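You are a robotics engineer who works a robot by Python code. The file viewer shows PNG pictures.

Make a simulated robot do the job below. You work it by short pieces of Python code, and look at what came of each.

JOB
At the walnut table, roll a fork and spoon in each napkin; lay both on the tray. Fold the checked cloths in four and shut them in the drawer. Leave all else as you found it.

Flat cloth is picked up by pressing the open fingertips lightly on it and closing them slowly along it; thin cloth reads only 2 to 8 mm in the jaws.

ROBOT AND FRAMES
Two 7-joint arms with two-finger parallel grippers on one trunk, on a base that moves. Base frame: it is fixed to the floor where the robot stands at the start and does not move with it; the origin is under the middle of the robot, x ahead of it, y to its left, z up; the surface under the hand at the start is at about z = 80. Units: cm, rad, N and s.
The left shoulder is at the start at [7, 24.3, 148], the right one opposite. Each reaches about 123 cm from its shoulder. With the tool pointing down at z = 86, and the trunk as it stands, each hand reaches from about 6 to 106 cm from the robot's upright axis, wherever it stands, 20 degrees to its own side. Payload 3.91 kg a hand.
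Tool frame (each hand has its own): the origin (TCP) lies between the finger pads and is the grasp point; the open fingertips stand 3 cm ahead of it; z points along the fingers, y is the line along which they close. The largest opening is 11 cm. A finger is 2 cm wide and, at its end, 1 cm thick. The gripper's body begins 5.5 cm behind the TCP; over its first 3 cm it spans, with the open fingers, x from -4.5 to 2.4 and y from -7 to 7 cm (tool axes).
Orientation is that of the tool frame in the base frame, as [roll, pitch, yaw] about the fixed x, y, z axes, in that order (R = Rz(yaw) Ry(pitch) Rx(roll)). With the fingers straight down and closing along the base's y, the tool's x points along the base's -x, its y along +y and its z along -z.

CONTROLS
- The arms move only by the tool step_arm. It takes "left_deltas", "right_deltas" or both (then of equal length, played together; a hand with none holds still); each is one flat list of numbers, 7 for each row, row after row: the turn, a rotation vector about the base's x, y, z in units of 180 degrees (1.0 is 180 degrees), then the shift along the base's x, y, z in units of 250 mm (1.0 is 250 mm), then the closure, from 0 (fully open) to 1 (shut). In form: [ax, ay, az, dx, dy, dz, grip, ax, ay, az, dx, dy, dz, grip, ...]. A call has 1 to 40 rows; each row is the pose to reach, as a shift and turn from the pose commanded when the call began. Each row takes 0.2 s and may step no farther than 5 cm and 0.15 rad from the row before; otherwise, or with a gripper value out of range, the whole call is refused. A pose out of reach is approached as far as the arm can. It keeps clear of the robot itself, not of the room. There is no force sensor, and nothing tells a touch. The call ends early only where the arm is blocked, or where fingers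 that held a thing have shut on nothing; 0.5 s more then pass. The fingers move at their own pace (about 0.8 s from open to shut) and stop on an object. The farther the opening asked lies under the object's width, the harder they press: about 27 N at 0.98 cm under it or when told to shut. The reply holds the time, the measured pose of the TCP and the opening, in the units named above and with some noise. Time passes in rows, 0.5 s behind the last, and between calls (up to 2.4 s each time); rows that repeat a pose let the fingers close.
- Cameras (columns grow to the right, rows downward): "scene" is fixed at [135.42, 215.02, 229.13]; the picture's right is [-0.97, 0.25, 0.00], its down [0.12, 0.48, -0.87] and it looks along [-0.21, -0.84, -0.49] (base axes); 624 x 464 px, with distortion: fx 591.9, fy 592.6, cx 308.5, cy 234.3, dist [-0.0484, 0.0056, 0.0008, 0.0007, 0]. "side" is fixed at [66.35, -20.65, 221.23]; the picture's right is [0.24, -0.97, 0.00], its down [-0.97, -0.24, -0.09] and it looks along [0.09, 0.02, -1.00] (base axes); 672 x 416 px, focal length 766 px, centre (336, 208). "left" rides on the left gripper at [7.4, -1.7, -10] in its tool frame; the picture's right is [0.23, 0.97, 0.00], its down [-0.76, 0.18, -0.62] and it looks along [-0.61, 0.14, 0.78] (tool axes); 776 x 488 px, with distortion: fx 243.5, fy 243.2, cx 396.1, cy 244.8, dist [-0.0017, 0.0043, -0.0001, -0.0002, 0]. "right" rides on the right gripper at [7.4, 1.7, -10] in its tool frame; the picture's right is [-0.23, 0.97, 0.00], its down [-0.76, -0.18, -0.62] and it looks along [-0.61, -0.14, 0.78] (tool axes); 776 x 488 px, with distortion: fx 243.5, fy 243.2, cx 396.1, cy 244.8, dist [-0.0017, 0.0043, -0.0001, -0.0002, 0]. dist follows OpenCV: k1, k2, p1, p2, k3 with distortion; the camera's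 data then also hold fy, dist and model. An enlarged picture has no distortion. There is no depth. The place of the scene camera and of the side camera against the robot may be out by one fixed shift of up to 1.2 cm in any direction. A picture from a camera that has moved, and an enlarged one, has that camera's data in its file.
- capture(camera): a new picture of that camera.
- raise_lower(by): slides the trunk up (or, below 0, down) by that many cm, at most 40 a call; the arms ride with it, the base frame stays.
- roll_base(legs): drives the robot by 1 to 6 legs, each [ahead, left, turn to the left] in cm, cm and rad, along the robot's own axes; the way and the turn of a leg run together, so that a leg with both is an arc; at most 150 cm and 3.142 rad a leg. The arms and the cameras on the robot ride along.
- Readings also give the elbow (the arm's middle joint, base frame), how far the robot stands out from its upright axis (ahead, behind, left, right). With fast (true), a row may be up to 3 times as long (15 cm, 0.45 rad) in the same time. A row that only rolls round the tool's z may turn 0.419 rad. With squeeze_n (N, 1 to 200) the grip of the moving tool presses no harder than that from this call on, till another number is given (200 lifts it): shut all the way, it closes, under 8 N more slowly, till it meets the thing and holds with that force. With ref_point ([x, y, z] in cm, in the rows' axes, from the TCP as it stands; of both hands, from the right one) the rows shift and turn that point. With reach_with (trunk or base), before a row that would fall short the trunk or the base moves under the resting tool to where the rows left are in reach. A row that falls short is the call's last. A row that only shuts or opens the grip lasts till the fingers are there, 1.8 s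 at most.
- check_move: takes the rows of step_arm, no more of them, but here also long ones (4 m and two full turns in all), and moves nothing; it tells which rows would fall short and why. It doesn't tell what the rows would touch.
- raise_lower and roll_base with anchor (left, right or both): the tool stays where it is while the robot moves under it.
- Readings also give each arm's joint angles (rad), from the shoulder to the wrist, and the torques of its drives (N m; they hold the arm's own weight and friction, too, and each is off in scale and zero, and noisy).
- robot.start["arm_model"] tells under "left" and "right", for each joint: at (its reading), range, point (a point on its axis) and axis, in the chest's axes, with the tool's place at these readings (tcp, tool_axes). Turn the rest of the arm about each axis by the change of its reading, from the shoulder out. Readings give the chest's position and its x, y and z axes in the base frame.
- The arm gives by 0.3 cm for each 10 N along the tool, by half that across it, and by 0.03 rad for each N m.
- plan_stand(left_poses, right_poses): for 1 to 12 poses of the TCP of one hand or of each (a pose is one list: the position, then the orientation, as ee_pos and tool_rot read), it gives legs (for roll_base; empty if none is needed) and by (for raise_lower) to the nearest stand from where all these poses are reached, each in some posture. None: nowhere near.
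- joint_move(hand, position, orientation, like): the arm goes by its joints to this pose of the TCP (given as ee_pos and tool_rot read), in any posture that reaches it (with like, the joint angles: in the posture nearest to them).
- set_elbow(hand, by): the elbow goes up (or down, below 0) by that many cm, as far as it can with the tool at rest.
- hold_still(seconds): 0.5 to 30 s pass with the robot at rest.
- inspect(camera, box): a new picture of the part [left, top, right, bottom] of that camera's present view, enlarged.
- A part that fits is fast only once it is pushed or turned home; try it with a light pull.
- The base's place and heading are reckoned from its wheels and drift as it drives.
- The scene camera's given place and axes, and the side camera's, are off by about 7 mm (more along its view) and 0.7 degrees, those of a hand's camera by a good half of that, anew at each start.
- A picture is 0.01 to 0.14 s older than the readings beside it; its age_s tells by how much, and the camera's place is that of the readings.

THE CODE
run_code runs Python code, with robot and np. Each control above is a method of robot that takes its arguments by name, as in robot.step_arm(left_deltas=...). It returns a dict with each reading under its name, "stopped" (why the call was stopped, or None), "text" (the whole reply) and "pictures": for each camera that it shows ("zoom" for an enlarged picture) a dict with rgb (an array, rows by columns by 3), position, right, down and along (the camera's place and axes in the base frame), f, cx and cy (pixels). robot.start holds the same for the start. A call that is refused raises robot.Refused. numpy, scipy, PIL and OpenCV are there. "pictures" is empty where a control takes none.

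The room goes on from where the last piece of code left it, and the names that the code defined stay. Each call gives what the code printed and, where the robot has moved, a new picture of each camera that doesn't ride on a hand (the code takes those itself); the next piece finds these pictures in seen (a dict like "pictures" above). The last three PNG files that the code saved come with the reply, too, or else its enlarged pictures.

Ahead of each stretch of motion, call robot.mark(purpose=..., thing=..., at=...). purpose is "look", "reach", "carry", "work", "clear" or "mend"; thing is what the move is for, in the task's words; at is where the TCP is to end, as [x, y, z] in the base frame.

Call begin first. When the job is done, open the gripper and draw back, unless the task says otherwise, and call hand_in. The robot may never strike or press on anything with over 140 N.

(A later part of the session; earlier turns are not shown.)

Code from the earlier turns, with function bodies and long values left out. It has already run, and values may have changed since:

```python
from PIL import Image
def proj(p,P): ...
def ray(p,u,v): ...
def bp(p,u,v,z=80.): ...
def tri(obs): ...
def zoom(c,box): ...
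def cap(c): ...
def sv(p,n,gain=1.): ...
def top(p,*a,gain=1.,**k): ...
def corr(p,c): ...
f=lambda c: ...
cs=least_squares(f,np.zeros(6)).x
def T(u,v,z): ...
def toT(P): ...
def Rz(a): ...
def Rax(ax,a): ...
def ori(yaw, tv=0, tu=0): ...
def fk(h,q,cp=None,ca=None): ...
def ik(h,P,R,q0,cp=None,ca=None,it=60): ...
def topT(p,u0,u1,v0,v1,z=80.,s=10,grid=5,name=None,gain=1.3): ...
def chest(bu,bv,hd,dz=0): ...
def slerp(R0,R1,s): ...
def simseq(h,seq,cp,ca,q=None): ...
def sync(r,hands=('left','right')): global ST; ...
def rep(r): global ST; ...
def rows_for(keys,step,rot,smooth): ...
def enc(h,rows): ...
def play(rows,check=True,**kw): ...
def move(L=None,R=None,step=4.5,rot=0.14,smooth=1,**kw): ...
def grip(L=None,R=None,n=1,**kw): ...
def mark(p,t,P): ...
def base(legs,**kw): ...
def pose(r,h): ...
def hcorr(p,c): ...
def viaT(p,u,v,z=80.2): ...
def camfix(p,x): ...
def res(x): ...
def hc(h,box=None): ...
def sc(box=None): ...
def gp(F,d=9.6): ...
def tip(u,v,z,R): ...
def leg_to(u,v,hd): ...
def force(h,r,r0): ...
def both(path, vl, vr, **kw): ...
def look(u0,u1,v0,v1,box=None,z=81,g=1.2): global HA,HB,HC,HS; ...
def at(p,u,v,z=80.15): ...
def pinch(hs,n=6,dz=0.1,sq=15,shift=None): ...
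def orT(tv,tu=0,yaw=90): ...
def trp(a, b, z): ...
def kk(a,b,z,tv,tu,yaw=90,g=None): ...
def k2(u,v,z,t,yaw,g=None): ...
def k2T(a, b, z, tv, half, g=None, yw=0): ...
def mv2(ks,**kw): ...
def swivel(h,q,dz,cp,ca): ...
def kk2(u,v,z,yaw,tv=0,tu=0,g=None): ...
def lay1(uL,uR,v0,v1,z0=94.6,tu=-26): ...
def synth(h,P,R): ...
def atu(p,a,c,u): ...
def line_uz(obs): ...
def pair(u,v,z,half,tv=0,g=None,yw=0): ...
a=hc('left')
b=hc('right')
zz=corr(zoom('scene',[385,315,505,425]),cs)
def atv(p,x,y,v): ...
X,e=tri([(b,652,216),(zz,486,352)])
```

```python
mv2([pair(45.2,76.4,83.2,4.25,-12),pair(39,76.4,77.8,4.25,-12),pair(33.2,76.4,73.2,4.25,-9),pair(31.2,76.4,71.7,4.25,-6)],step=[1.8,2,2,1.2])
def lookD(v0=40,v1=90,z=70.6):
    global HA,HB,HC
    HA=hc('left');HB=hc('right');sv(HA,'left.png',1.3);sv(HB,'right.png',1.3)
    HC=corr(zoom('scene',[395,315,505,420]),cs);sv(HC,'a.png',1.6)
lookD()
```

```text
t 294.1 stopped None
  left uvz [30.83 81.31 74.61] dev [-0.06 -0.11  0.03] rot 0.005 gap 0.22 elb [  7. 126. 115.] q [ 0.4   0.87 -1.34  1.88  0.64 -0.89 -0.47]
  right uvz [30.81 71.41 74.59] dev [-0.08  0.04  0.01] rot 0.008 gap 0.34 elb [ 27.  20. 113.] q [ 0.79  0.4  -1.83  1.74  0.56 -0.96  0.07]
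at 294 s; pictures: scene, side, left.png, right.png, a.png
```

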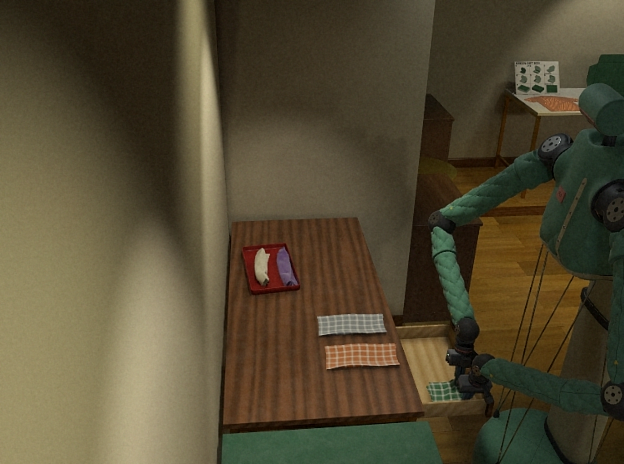

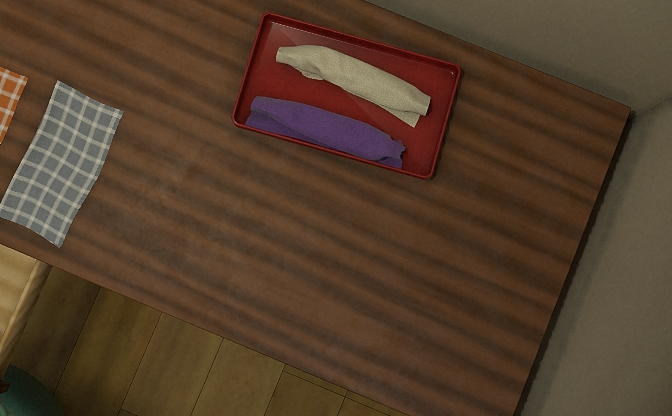

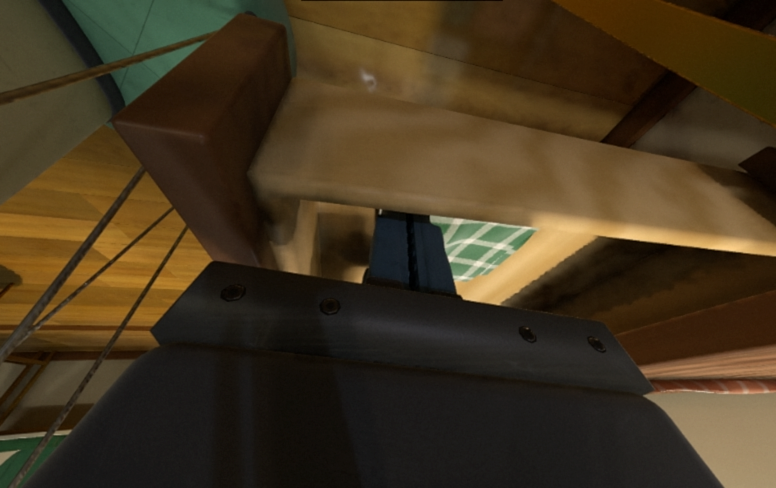

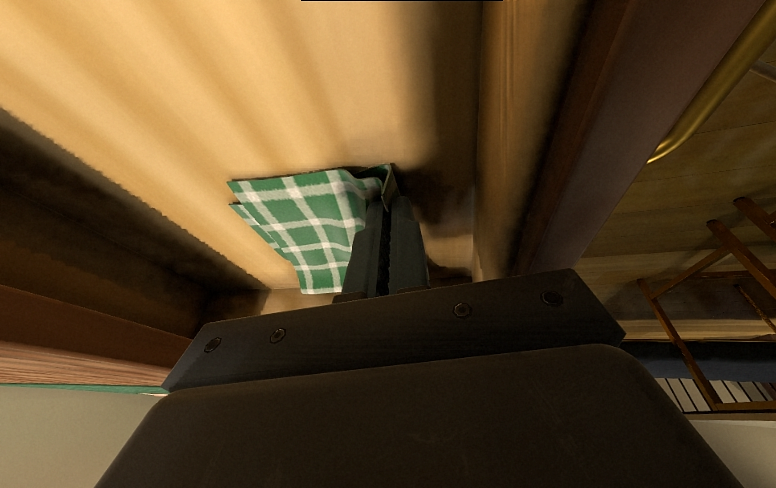

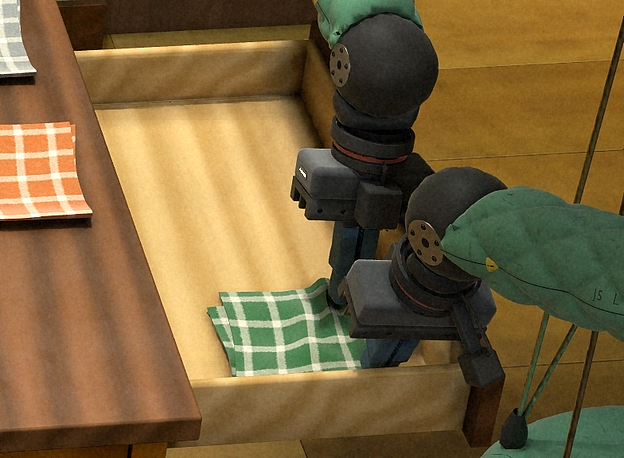

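```python
mark('clear','green checked cloth',T(31,72,86))
grip(2.6,2.6)
mark('reach','orange checked cloth, middle',T(67.4,59,83.3))
mv2([pair(30.8,76.4,77,4.25,-6),pair(33,75,85,4.25,-4,4.2),pair(58,65,87.5,4.25,0),pair(67.4,63.3,85,4.25,0)],step=[2.2,3,4.2,3])
a=hc('left');b=hc('right')
A=topT(a,46,88,48,78,z=80.3,s=17,gain=1.3);B=topT(b,46,88,48,78,z=80.3,s=17,gain=1.4);Image.fromarray(np.hstack([A,B])).save('b.png')
HC=corr(zoom('scene',[405,360,485,420]),cs);sv(HC,'a.png',1.5);topT(HC,22,54,60,90,z=70.8,s=16,name='c.png')
```

```text
t 299.4 stopped None
  left uvz [30.88 81.4  74.61] dev [-0.02 -0.03  0.03] rot 0.004 gap 2.63 elb [  7. 126. 115.] q [ 0.4   0.87 -1.34  1.88  0.64 -0.89 -0.47]
  right uvz [30.86 71.39 74.58] dev [-0.04  0.02 -0.  ] rot 0.006 gap 2.65 elb [ 27.  20. 113.] q [ 0.79  0.4  -1.83  1.73  0.57 -0.97  0.07]
t 303.4 stopped None
  left uvz [67.36 68.18 87.97] dev [-0.04 -0.14  0.07] rot 0.003 gap 4.21 elb [ 30. 106. 117.] q [ 0.85  0.44 -1.21  1.31  1.13 -1.23 -0.82]
  right uvz [67.34 58.14 87.95] dev [-0.06 -0.13  0.05] rot 0.006 gap 4.25 elb [ 36.  18. 126.] q [ 1.1   0.44 -1.64  1.3   1.39 -0.99 -0.72]
at 303 s; pictures: scene, side, b.png, a.png, c.png
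```

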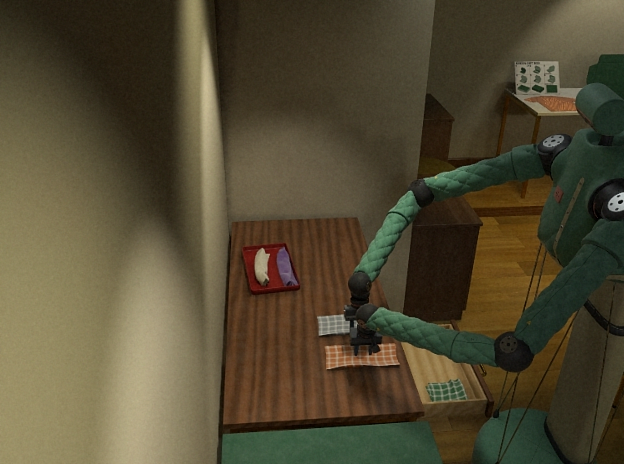

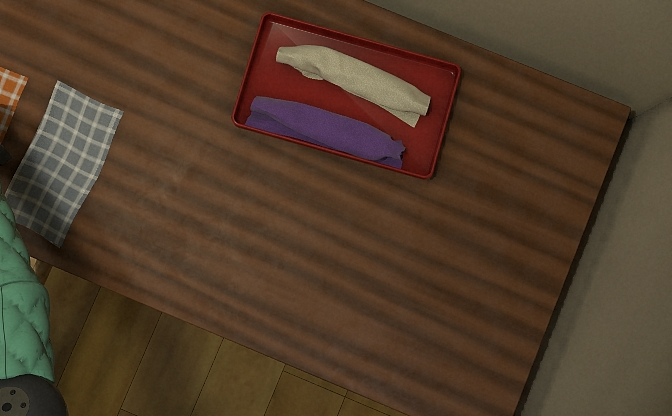

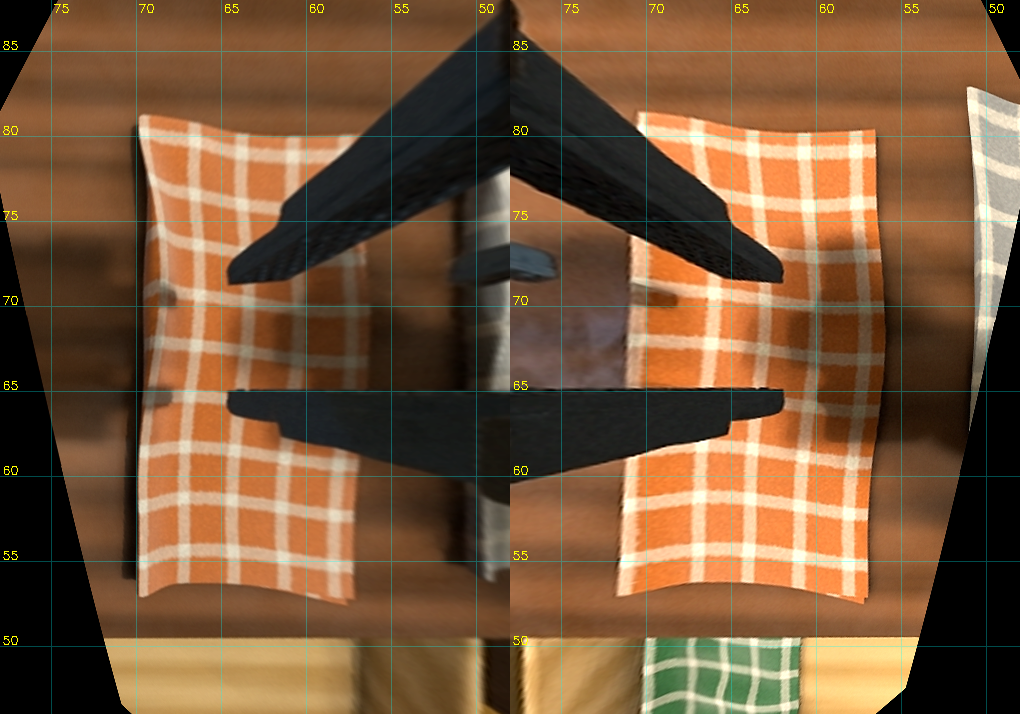

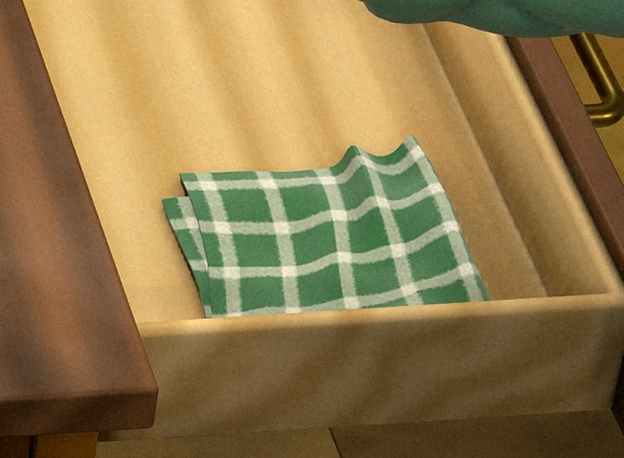

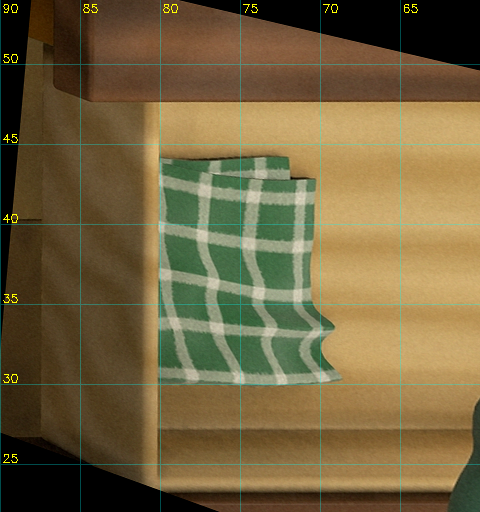

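```python
mv2([pair(66.95,63.0,81.6,4.2,0,4.4,-2),pair(66.95,63.0,80.2,4.2,0,4.4,-2)],step=[1.5,.5])
mark('work','orange checked cloth: second fold',T(64,58,98))
r=grip(0,0,squeeze_n=18)
sv(hc('right',[160,20,600,300]),'b.png',1.4)
assert r['left_finger_gap']>.15 and r['right_finger_gap']>.28
mv2([pair(66.8,63,86,4.15,0,None,-2),pair(64,63,94.6,4.15,0,None,0)],step=[1.7,2.4])
sv(hc('left',[180,20,620,300]),'left.png',1.4);sv(hc('right',[160,20,600,300]),'right.png',1.4)
```

```text
t 305.2 stopped None
  left uvz [67.14 67.81 83.33] dev [ 0.02 -0.17  0.23] rot 0.000 gap 4.39 elb [ 30. 104. 116.] q [ 0.83  0.4  -1.24  1.22  1.13 -1.17 -0.89]
  right uvz [66.79 57.97 83.43] dev [ 0.01 -0.06  0.33] rot 0.002 gap 4.23 elb [ 35.  20. 124.] q [ 1.05  0.42 -1.64  1.23  1.37 -0.95 -0.72]
t 308.0 stopped None
  left uvz [67.18 67.75 83.44] dev [ 0.06 -0.22  0.34] rot 0.005 gap 0.31 elb [ 30. 104. 116.] q [ 0.83  0.4  -1.24  1.22  1.14 -1.18 -0.9 ]
  right uvz [66.82 57.97 83.43] dev [ 0.04 -0.05  0.33] rot 0.004 gap 0.34 elb [ 35.  20. 124.] q [ 1.04  0.42 -1.63  1.23  1.37 -0.95 -0.72]
t 310.7 stopped None
  left uvz [63.97 67.83 97.55] dev [-0.03 -0.09  0.05] rot 0.007 gap 0.22 elb [ 30. 111. 120.] q [ 0.89  0.52 -1.2   1.54  1.15 -1.33 -0.68]
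  right uvz [63.89 58.01 97.52] dev [-0.11 -0.06  0.02] rot 0.007 gap 0.34 elb [ 36.  13. 131.] q [ 1.18  0.54 -1.63  1.54  1.37 -1.08 -0.57]
at 312 s; pictures: scene, side, b.png, left.png, right.png
```

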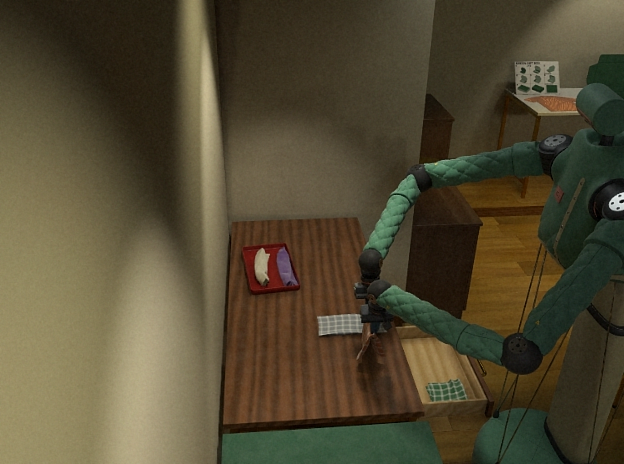

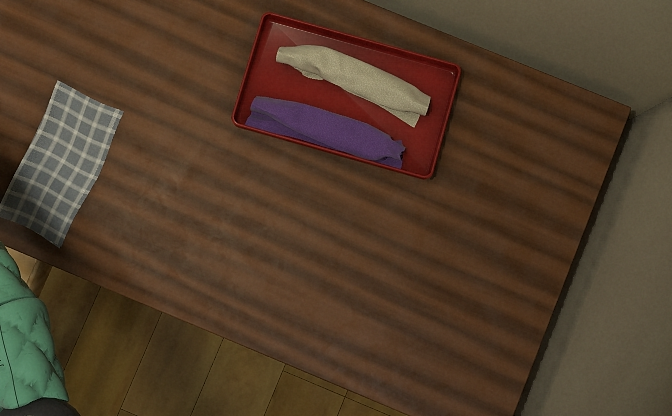

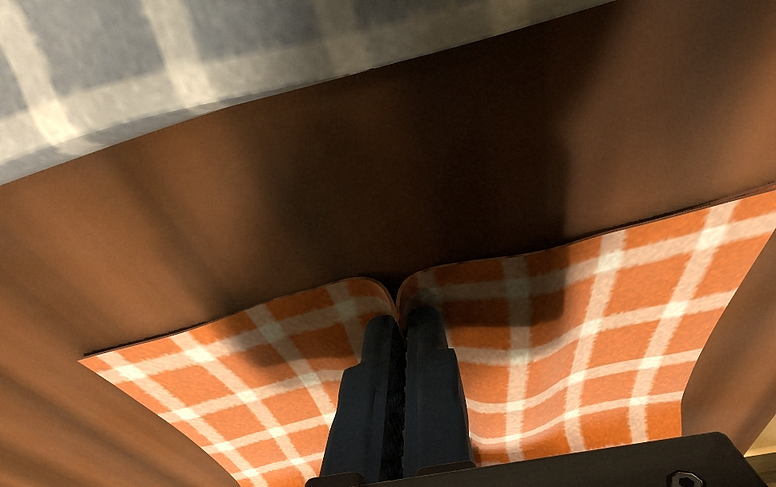

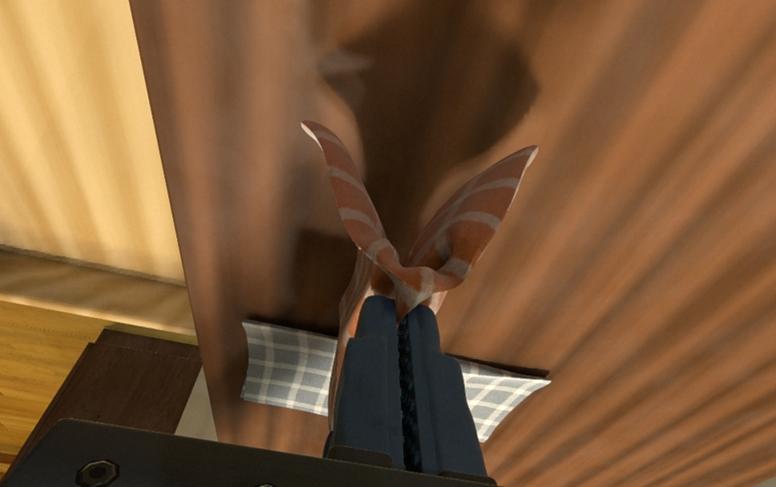

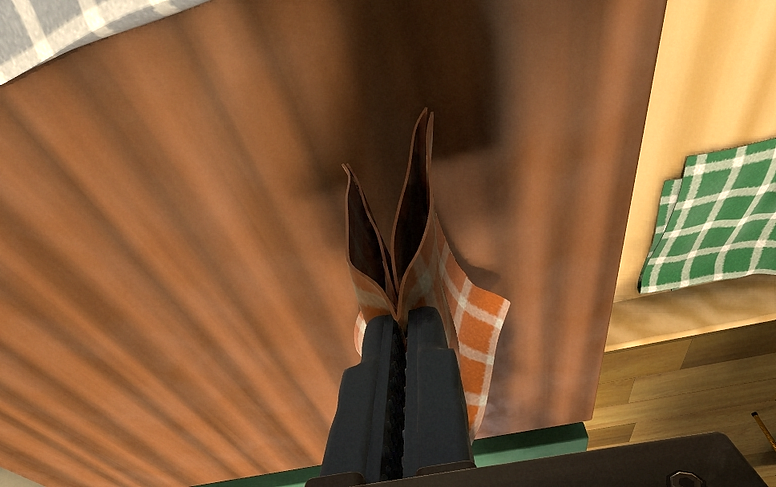

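```python
mark('carry','orange checked cloth into the drawer',T(31,58,74.5))
mv2([pair(53,62.6,94.3,4.15,-16),pair(46.5,62.3,89,4.15,-30),pair(45.5,62.3,84.5,4.15,-33)],step=[2.6,2.4,2],rot=.09)
lookD()
```

```text
t 314.6 stopped None
  left uvz [43.91 67.13 86.96] dev [-0.01 -0.1   0.03] rot 0.005 gap 0.22 elb [ 15. 118. 112.] q [ 0.53  0.68 -1.33  1.95  0.17 -1.03 -0.24]
  right uvz [43.86 57.35 86.96] dev [-0.06 -0.02  0.03] rot 0.002 gap 0.32 elb [ 24.   7. 121.] q [ 0.87  0.69 -1.74  1.96  0.17 -0.98  0.08]
at 317 s; pictures: scene, side, left.png, right.png, a.png
```

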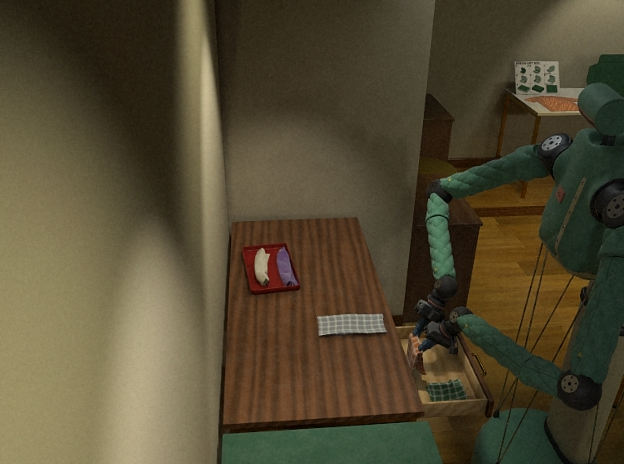

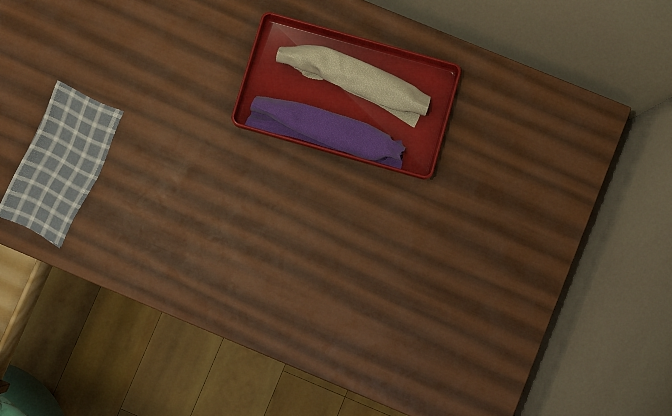

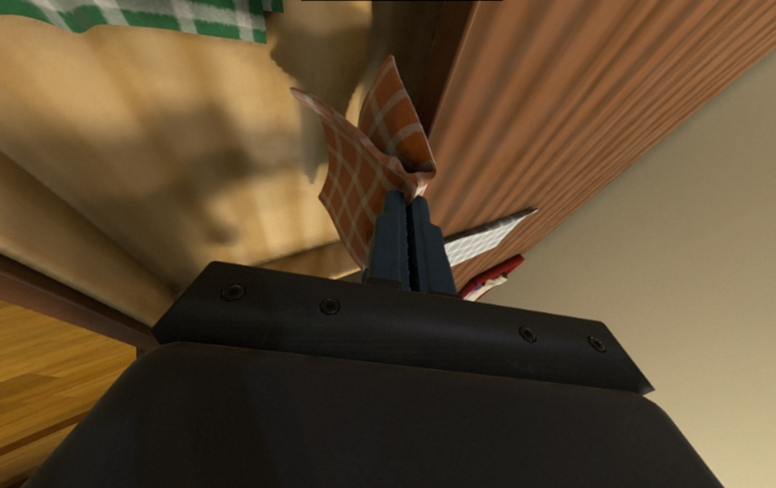

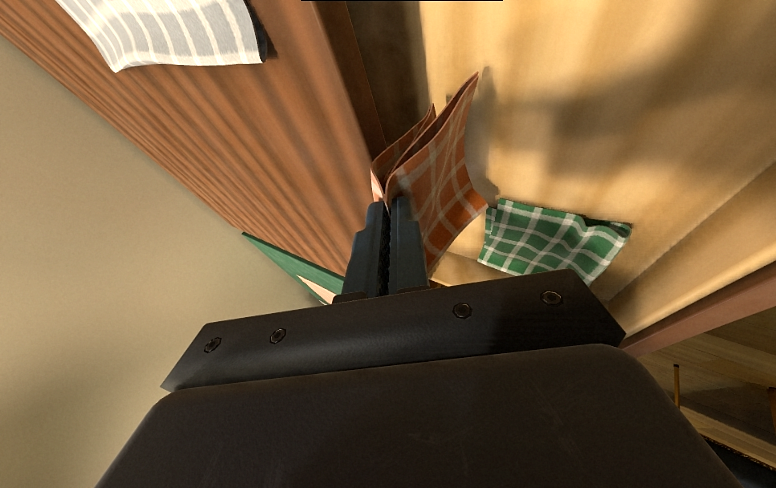

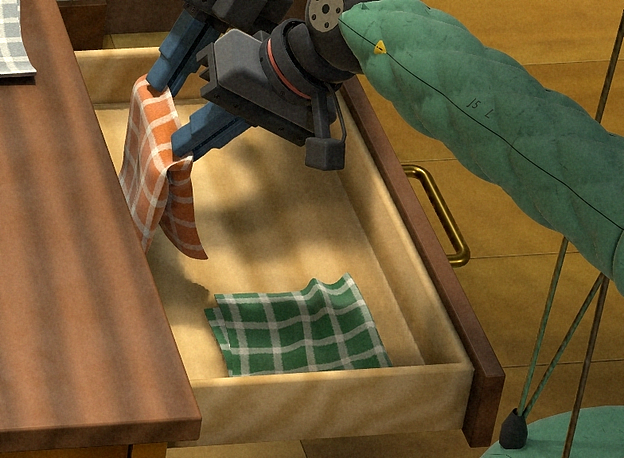

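```python
for o in([(HA,291,90),(HB,488,205),(HC,207,258)],[(HA,319,196),(HB,478,72)],[(HA,391,55),(HC,146,252)],[(HA,265,42),(HB,499,199),(HC,215,294)]):
    X,e=tri(o);print(toT(X).round(1),e)
```

```text
[42.6 67.8 72.8] [array([ 1. , -2.5]), array([-1.7, -1.8]), array([ 3.7, -1.3])]
[44.5 55.6 71.7] [array([-0.4, -0. ]), array([-0.6,  0.1])]
[49.  70.5 75.7] [array([5. , 9.9]), array([4.4, 6.4])]
[42.  69.4 70. ] [array([ 2.8, -1. ]), array([-0.9, -1.4]), array([ 3.9, -0.4])]
at 317 s; pictures: none, as the robot has not moved
```

```python
mv2([pair(46.3,62.2,82.2,4.15,-36),pair(44,62.2,80.7,4.15,-36),pair(39.5,62.2,78.8,4.15,-28)],step=[1.3,1.5,1.8],rot=.09)
lookD()
```

```text
t 318.9 stopped None
  left uvz [38.09 67.   81.4 ] dev [-0.05 -0.13  0.04] rot 0.004 gap 0.22 elb [ 12. 117. 110.] q [ 0.46  0.67 -1.36  1.93  0.16 -1.01 -0.22]
  right uvz [38.1  57.23 81.4 ] dev [-0.04 -0.05  0.04] rot 0.002 gap 0.32 elb [ 22.   7. 118.] q [ 0.79  0.68 -1.77  1.93  0.15 -0.96  0.1 ]
at 319 s; pictures: scene, side, left.png, right.png, a.png
```

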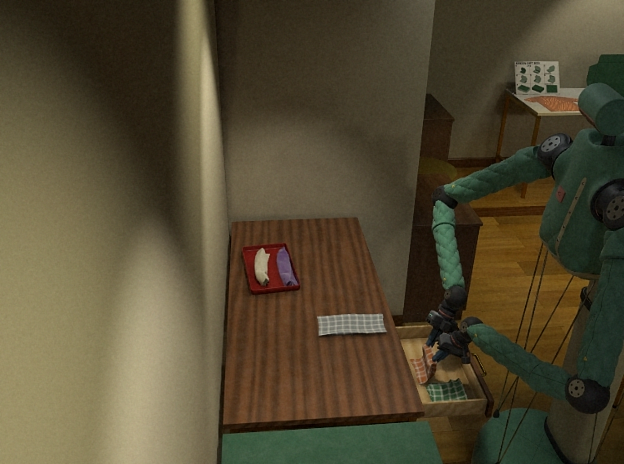

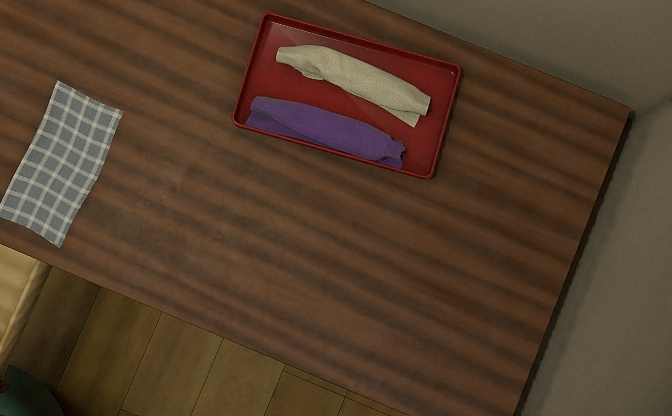

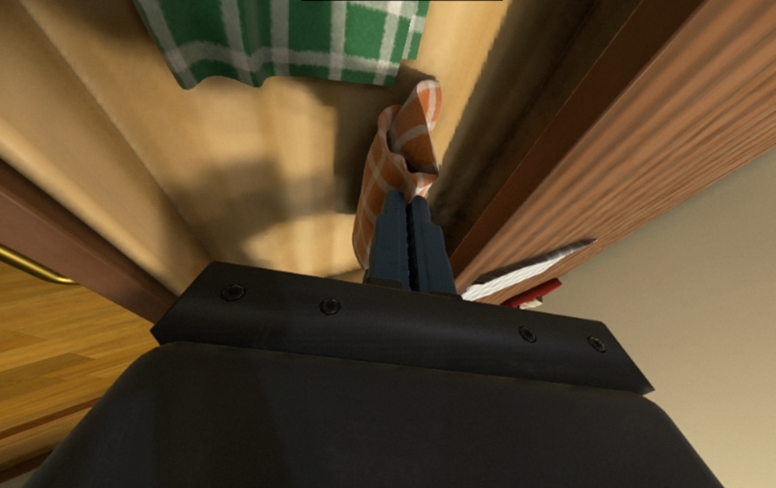

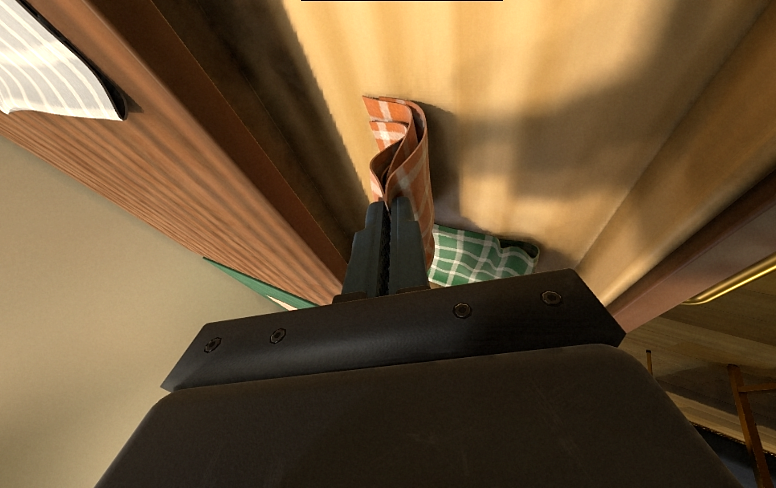

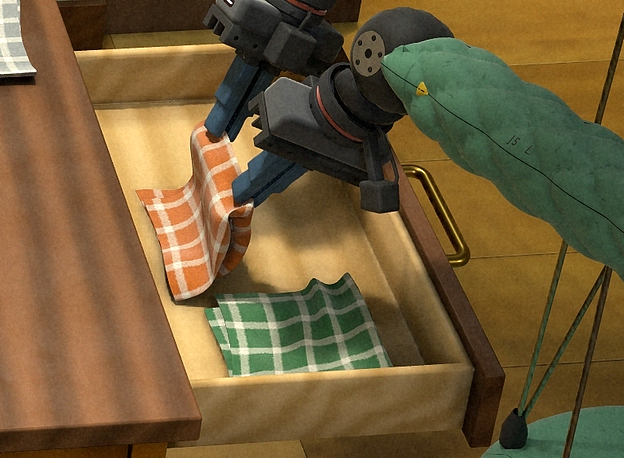

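```python
mv2([pair(35.5,62.2,75.4,4.15,-17),pair(32,62.2,72.6,4.15,-9),pair(30.8,62.2,71.6,4.15,-6)],step=[2,1.8,1],rot=.09)
mark('clear','orange checked cloth',T(31,58,86))
grip(2.6,2.6)
mark('reach','grey checked cloth, middle',T(68.5,40,83.3))
mv2([pair(30.4,62.2,77,4.15,-6),pair(33,60,85,4.2,-4,4.4),pair(59,47,87.5,4.2,0),pair(68.6,44,85,4.2,0)],step=[2.2,3,4.2,3])
a=hc('left');b=hc('right')
A=topT(a,46,88,29,59,z=80.3,s=17,gain=1.3);B=topT(b,46,88,29,59,z=80.3,s=17,gain=1.4);Image.fromarray(np.hstack([A,B])).save('b.png')
HC=corr(zoom('scene',[400,340,490,410]),cs);sv(HC,'a.png',1.5);sv(b,'right.png',1.3)
```

```text
t 321.7 stopped None
  left uvz [30.53 67.   74.53] dev [ 0.03 -0.12  0.05] rot 0.003 gap 0.22 elb [ 12. 116. 109.] q [ 0.46  0.65 -1.42  1.84  0.54 -1.02 -0.3 ]
  right uvz [30.5  57.28 74.46] dev [ 0.    0.   -0.02] rot 0.005 gap 0.32 elb [ 23.   9. 117.] q [ 0.8   0.64 -1.85  1.84  0.56 -0.87 -0.01]
t 322.5 stopped None
  left uvz [30.5  67.02 74.51] dev [ 0.01 -0.11  0.03] rot 0.005 gap 2.63 elb [ 12. 116. 109.] q [ 0.46  0.65 -1.42  1.84  0.54 -1.02 -0.3 ]
  right uvz [30.45 57.19 74.47] dev [-0.04 -0.09 -0.01] rot 0.003 gap 2.63 elb [ 23.   9. 117.] q [ 0.8   0.64 -1.85  1.84  0.56 -0.87 -0.01]
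t 327.1 stopped None
  left uvz [68.66 48.79 87.83] dev [ 0.06 -0.18 -0.07] rot 0.004 gap 4.43 elb [ 34.  90. 116.] q [ 0.89  0.13 -1.24  1.08  1.04 -1.23 -0.73]
  right uvz [68.63 38.99 87.8 ] dev [ 0.03 -0.03 -0.1 ] rot 0.003 gap 4.43 elb [ 32.   8. 130.] q [ 1.13  0.66 -1.69  1.3   1.54 -0.94 -0.97]
at 327 s; pictures: scene, side, b.png, a.png, right.png
```

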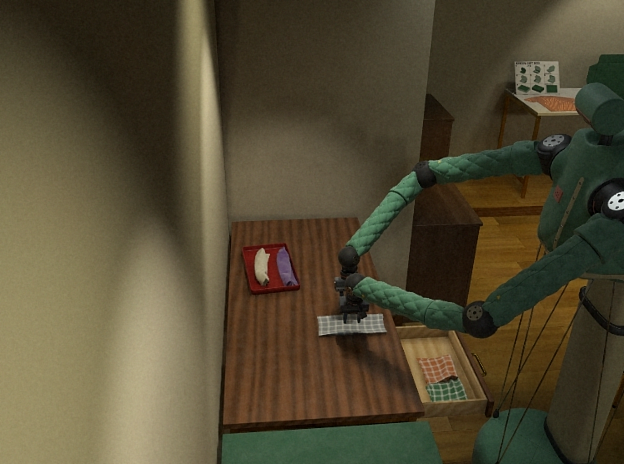

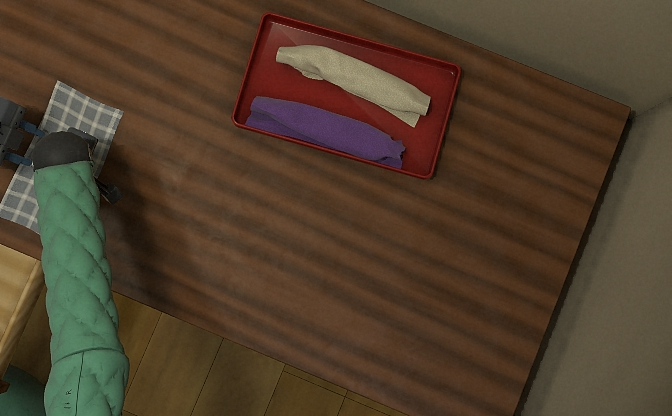

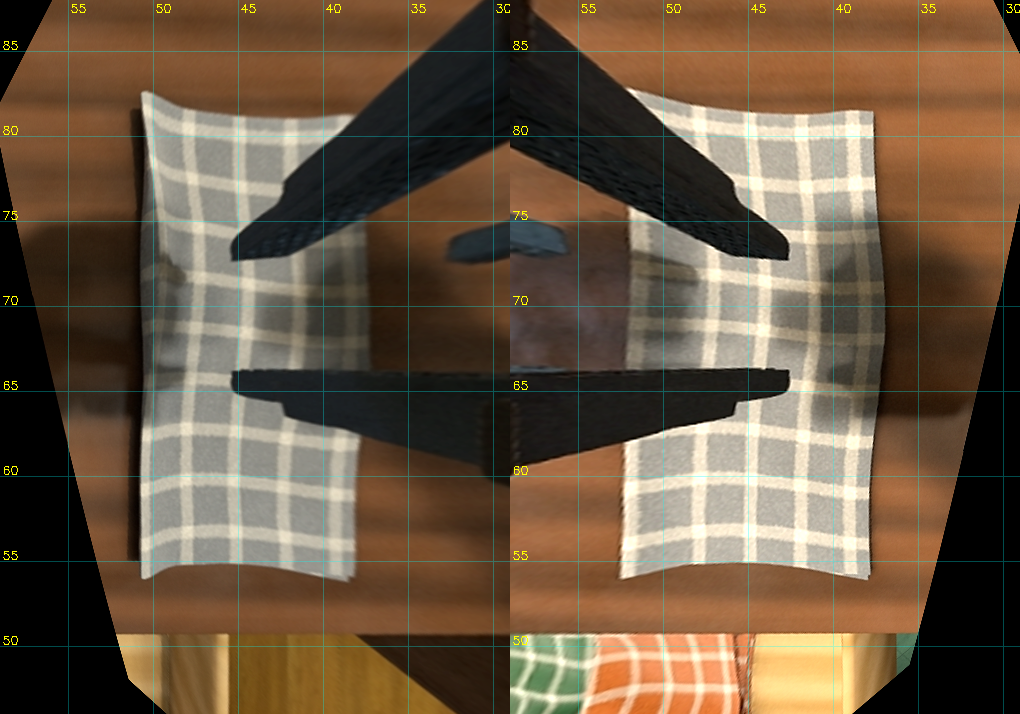

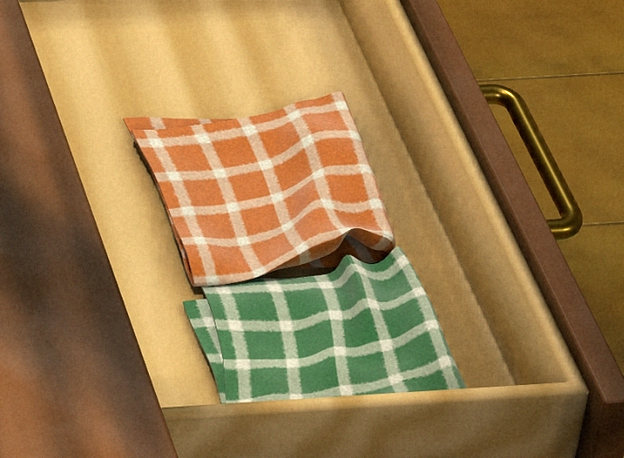

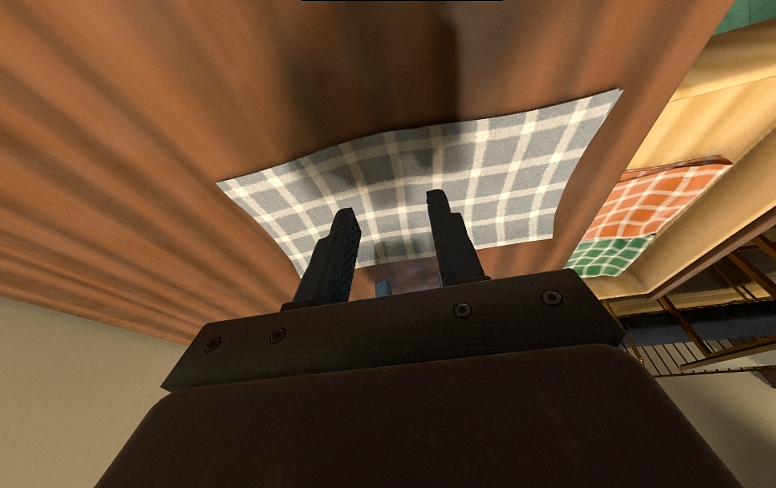

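```python
mv2([pair(68.0,44.2,81.6,4.1,0,4.4,-1),pair(68.0,44.2,80.2,4.1,0,4.4,-1)],step=[1.5,.5])
mark('work','grey checked cloth: second fold',T(64,43,98))
r=grip(0,0,squeeze_n=18)
assert r['left_finger_gap']>.15 and r['right_finger_gap']>.28
mv2([pair(67.8,44.2,86,4.05,0,None,-1),pair(64,47,94.6,4.05,0,None,0)],step=[1.7,2.4])
sv(hc('left',[180,20,620,300]),'left.png',1.4);sv(hc('right',[160,20,600,300]),'right.png',1.4)
```

```text
t 328.7 stopped None
  left uvz [68.09 48.95 83.36] dev [ 0.01 -0.12  0.26] rot 0.003 gap 4.43 elb [ 33.  89. 115.] q [ 0.87  0.1  -1.26  0.99  1.05 -1.16 -0.79]
  right uvz [67.91 39.28 83.43] dev [-0.01 -0.04  0.33] rot 0.006 gap 4.41 elb [ 32.   9. 128.] q [ 1.09  0.63 -1.7   1.24  1.55 -0.9  -0.99]
t 331.1 stopped None
  left uvz [68.12 48.85 83.38] dev [ 0.03 -0.22  0.28] rot 0.007 gap 0.31 elb [ 33.  89. 115.] q [ 0.87  0.1  -1.26  0.99  1.05 -1.16 -0.8 ]
  right uvz [67.98 39.36 83.43] dev [0.06 0.04 0.33] rot 0.003 gap 0.34 elb [ 32.   9. 128.] q [ 1.09  0.62 -1.7   1.23  1.55 -0.9  -0.99]
t 333.4 stopped None
  left uvz [63.98 51.71 97.54] dev [-0.02 -0.12  0.04] rot 0.003 gap 0.32 elb [ 34.  98. 118.] q [ 0.92  0.27 -1.23  1.41  1.06 -1.36 -0.56]
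  right uvz [63.93 42.15 97.43] dev [-0.07 -0.03 -0.07] rot 0.003 gap 0.36 elb [ 31.   4. 135.] q [ 1.24  0.75 -1.72  1.57  1.5  -1.   -0.77]
at 335 s; pictures: scene, side, left.png, right.png
```

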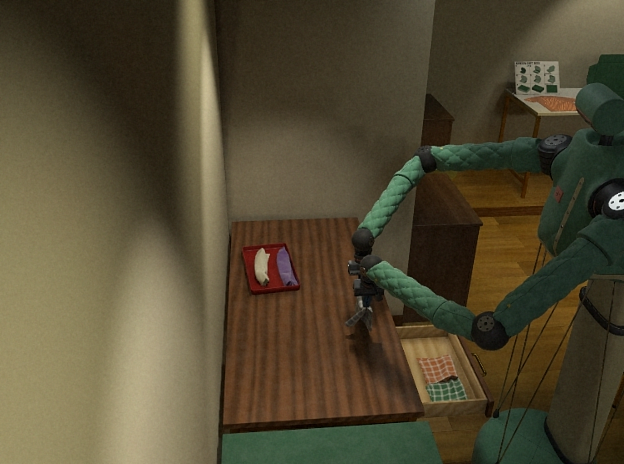

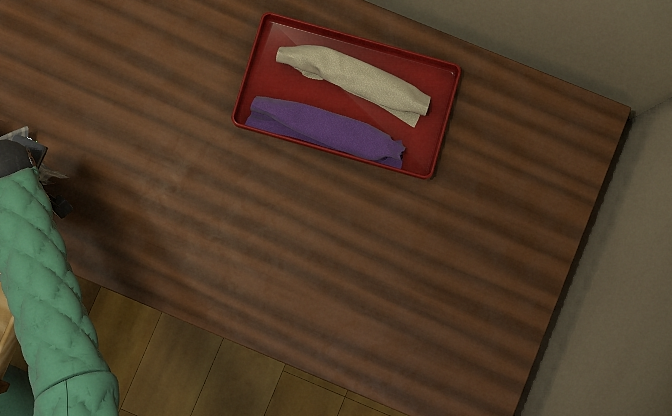

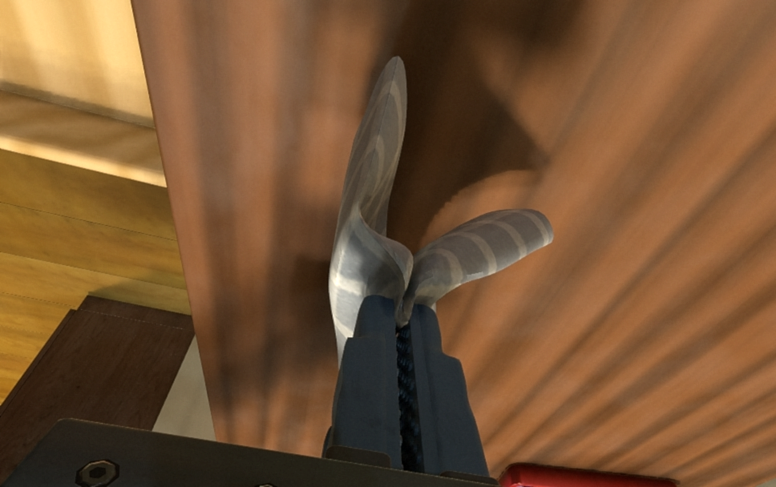

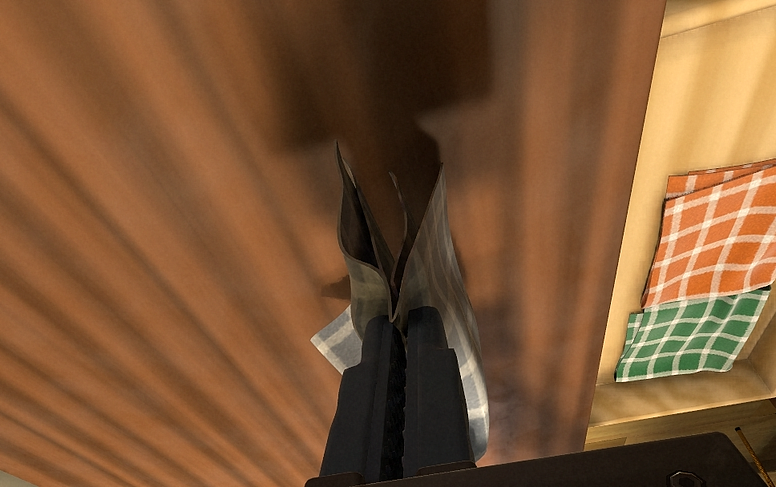

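```python
mark('carry','grey checked cloth into the drawer',T(31,45,74.5))
vv=49.7
mv2([pair(53,vv,94,4.05,-10),pair(46.5,vv,88.5,4.05,-20),pair(45.3,vv,83,4.05,-24),pair(42.5,vv,80.3,4.05,-24),pair(35.5,vv,75,4.05,-15),pair(32,vv,72.6,4.05,-9),pair(30.8,vv,71.7,4.05,-6)],step=[2.6,2.4,2,1.6,1.9,1.8,1],rot=.09)
lookD()
```

```text
t 340.7 stopped None
  left uvz [30.53 54.42 74.62] dev [ 0.03 -0.11  0.04] rot 0.003 gap 0.31 elb [ 16. 107. 106.] q [ 0.51  0.44 -1.48  1.75  0.5  -1.1  -0.21]
  right uvz [30.48 44.87 74.58] dev [-0.02 -0.01 -0.  ] rot 0.007 gap 0.34 elb [ 18.   0. 122.] q [ 0.81  0.84 -1.87  1.88  0.59 -0.74 -0.13]
at 341 s; pictures: scene, side, left.png, right.png, a.png
```

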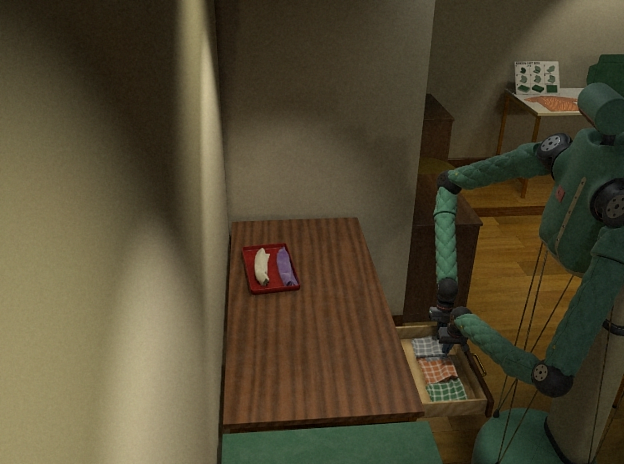

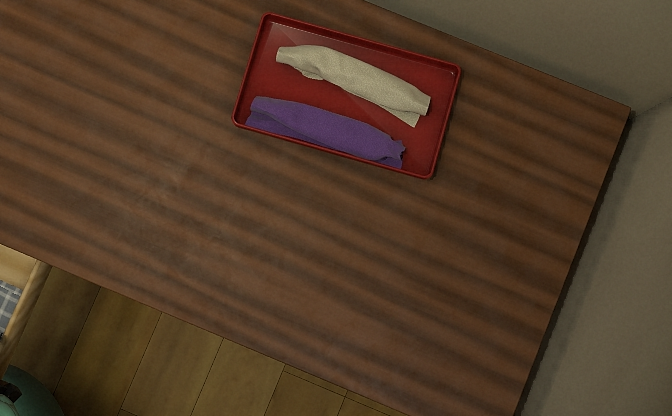

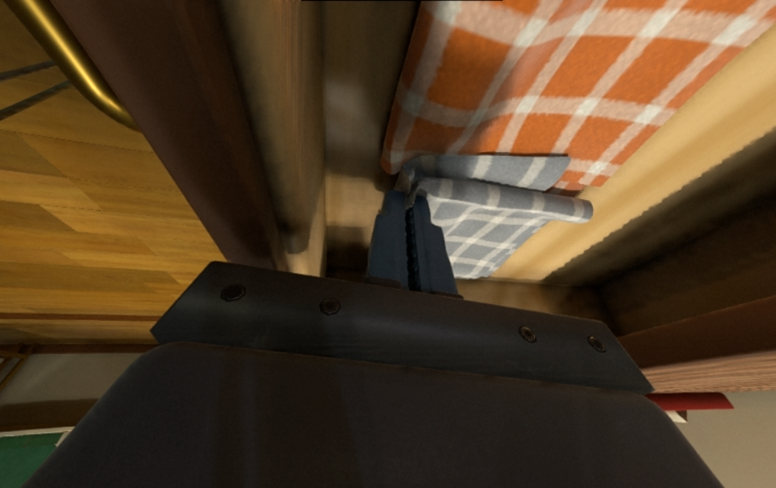

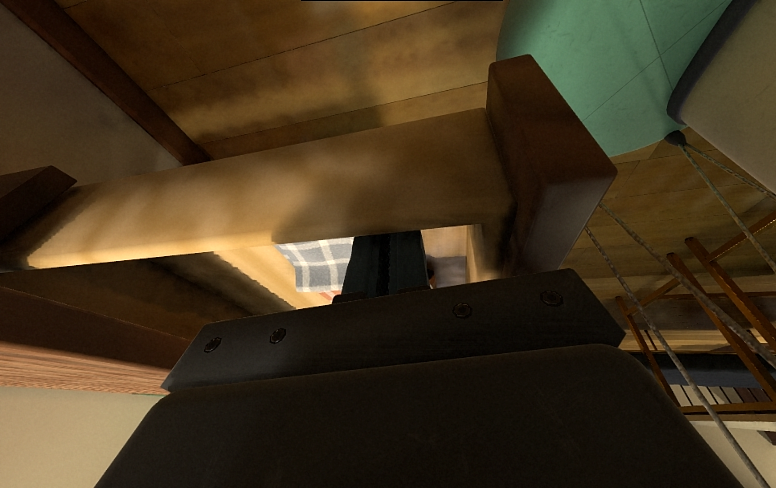

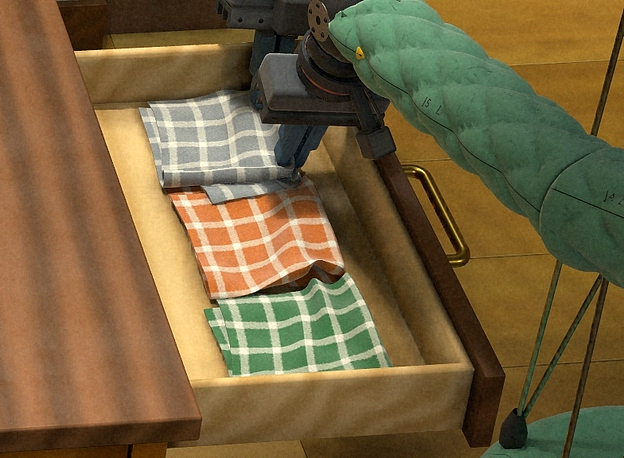

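```python
z1=hc('left',[370,110,630,300]);sv(z1,'left.png',1.4)
z2=corr(zoom('scene',[412,326,462,366]),cs);sv(z2,'a.png',1.6)
for o in([(HA,569,156),(HC,212,203)],[(HA,592,210),(HC,163,183)],[(HA,546,190),(HC,200,187)]):
    X,e=tri(o);print(toT(X).round(1),e)
print(at(HC,149,102,70.6),at(HC,139,108,70.4))
```

```text
[39.6 58.  70.2] [array([-0. , -0.1]), array([-0. ,  0.1])]
[43.6 55.3 70.9] [array([ 0.5, -3.8]), array([-0.6, -2.6])]
[40.1 55.6 70.1] [array([ 0.1, -1.4]), array([-0.3, -0.8])]
[42.02 43.8  70.6 ] [43.13 44.36 70.4 ]
at 341 s; pictures: left.png, a.png
```

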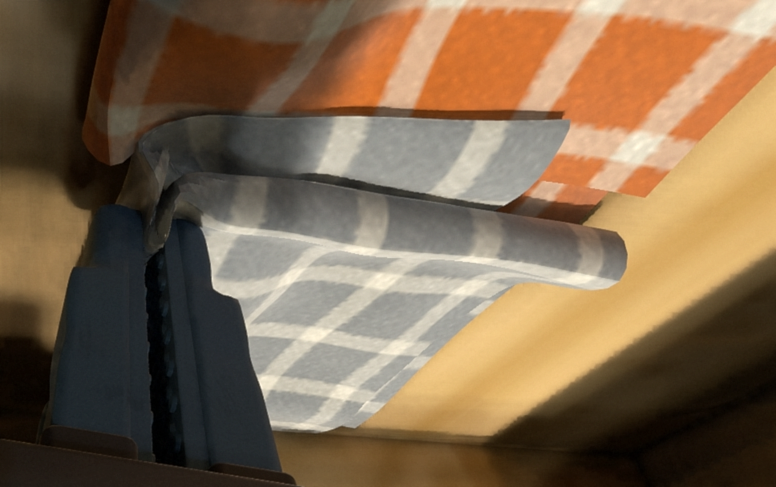

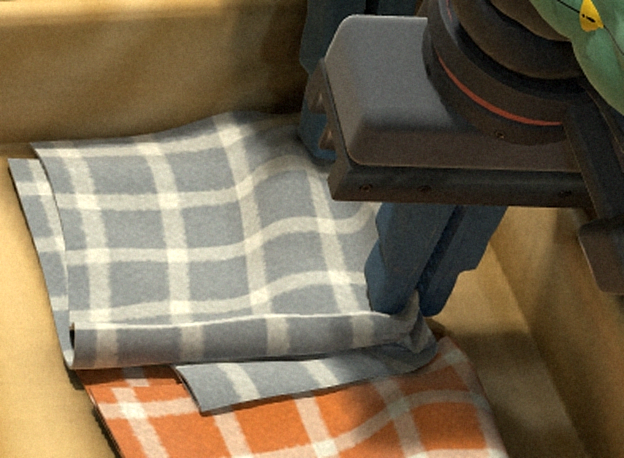

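```python
mark('clear','grey checked cloth',T(31,45,88))
grip(2.8,2.8)
mv2([pair(30.4,vv+.2,77,4.05,-6),pair(31.5,vv+2,85,4.3,-8,3.2)],step=[2.2,3])
a=hc('left');b=hc('right')
A=topT(a,24,50,38,88,z=70.8,s=17,gain=1.3);B=topT(b,24,50,38,88,z=70.8,s=17,gain=1.4);Image.fromarray(np.vstack([A,B])).save('b.png')
z2=corr(zoom('scene',[405,326,485,406]),cs);sv(z2,'a.png',1.6)
sv(hc('left',[330,60,600,260]),'left.png',1.3)
```

```text
t 345.9 stopped None
  left uvz [30.53 54.45 74.6 ] dev [ 0.04 -0.08  0.02] rot 0.003 gap 2.81 elb [ 16. 107. 106.] q [ 0.51  0.44 -1.48  1.75  0.5  -1.1  -0.21]
  right uvz [30.47 44.82 74.56] dev [-0.02 -0.06 -0.02] rot 0.005 gap 2.84 elb [ 18.   0. 122.] q [ 0.81  0.84 -1.87  1.88  0.6  -0.74 -0.13]
t 347.6 stopped None
  left uvz [31.13 56.69 87.92] dev [ 0.04 -0.09  0.05] rot 0.003 gap 3.11 elb [ 18. 111. 109.] q [ 0.58  0.53 -1.43  2.02  0.54 -1.29 -0.16]
  right uvz [31.03 46.57 87.88] dev [-0.06 -0.06  0.01] rot 0.005 gap 3.13 elb [ 19.  -3. 128.] q [ 0.93  0.92 -1.84  2.14  0.63 -0.92 -0.09]
at 348 s; pictures: scene, side, b.png, a.png, left.png
```

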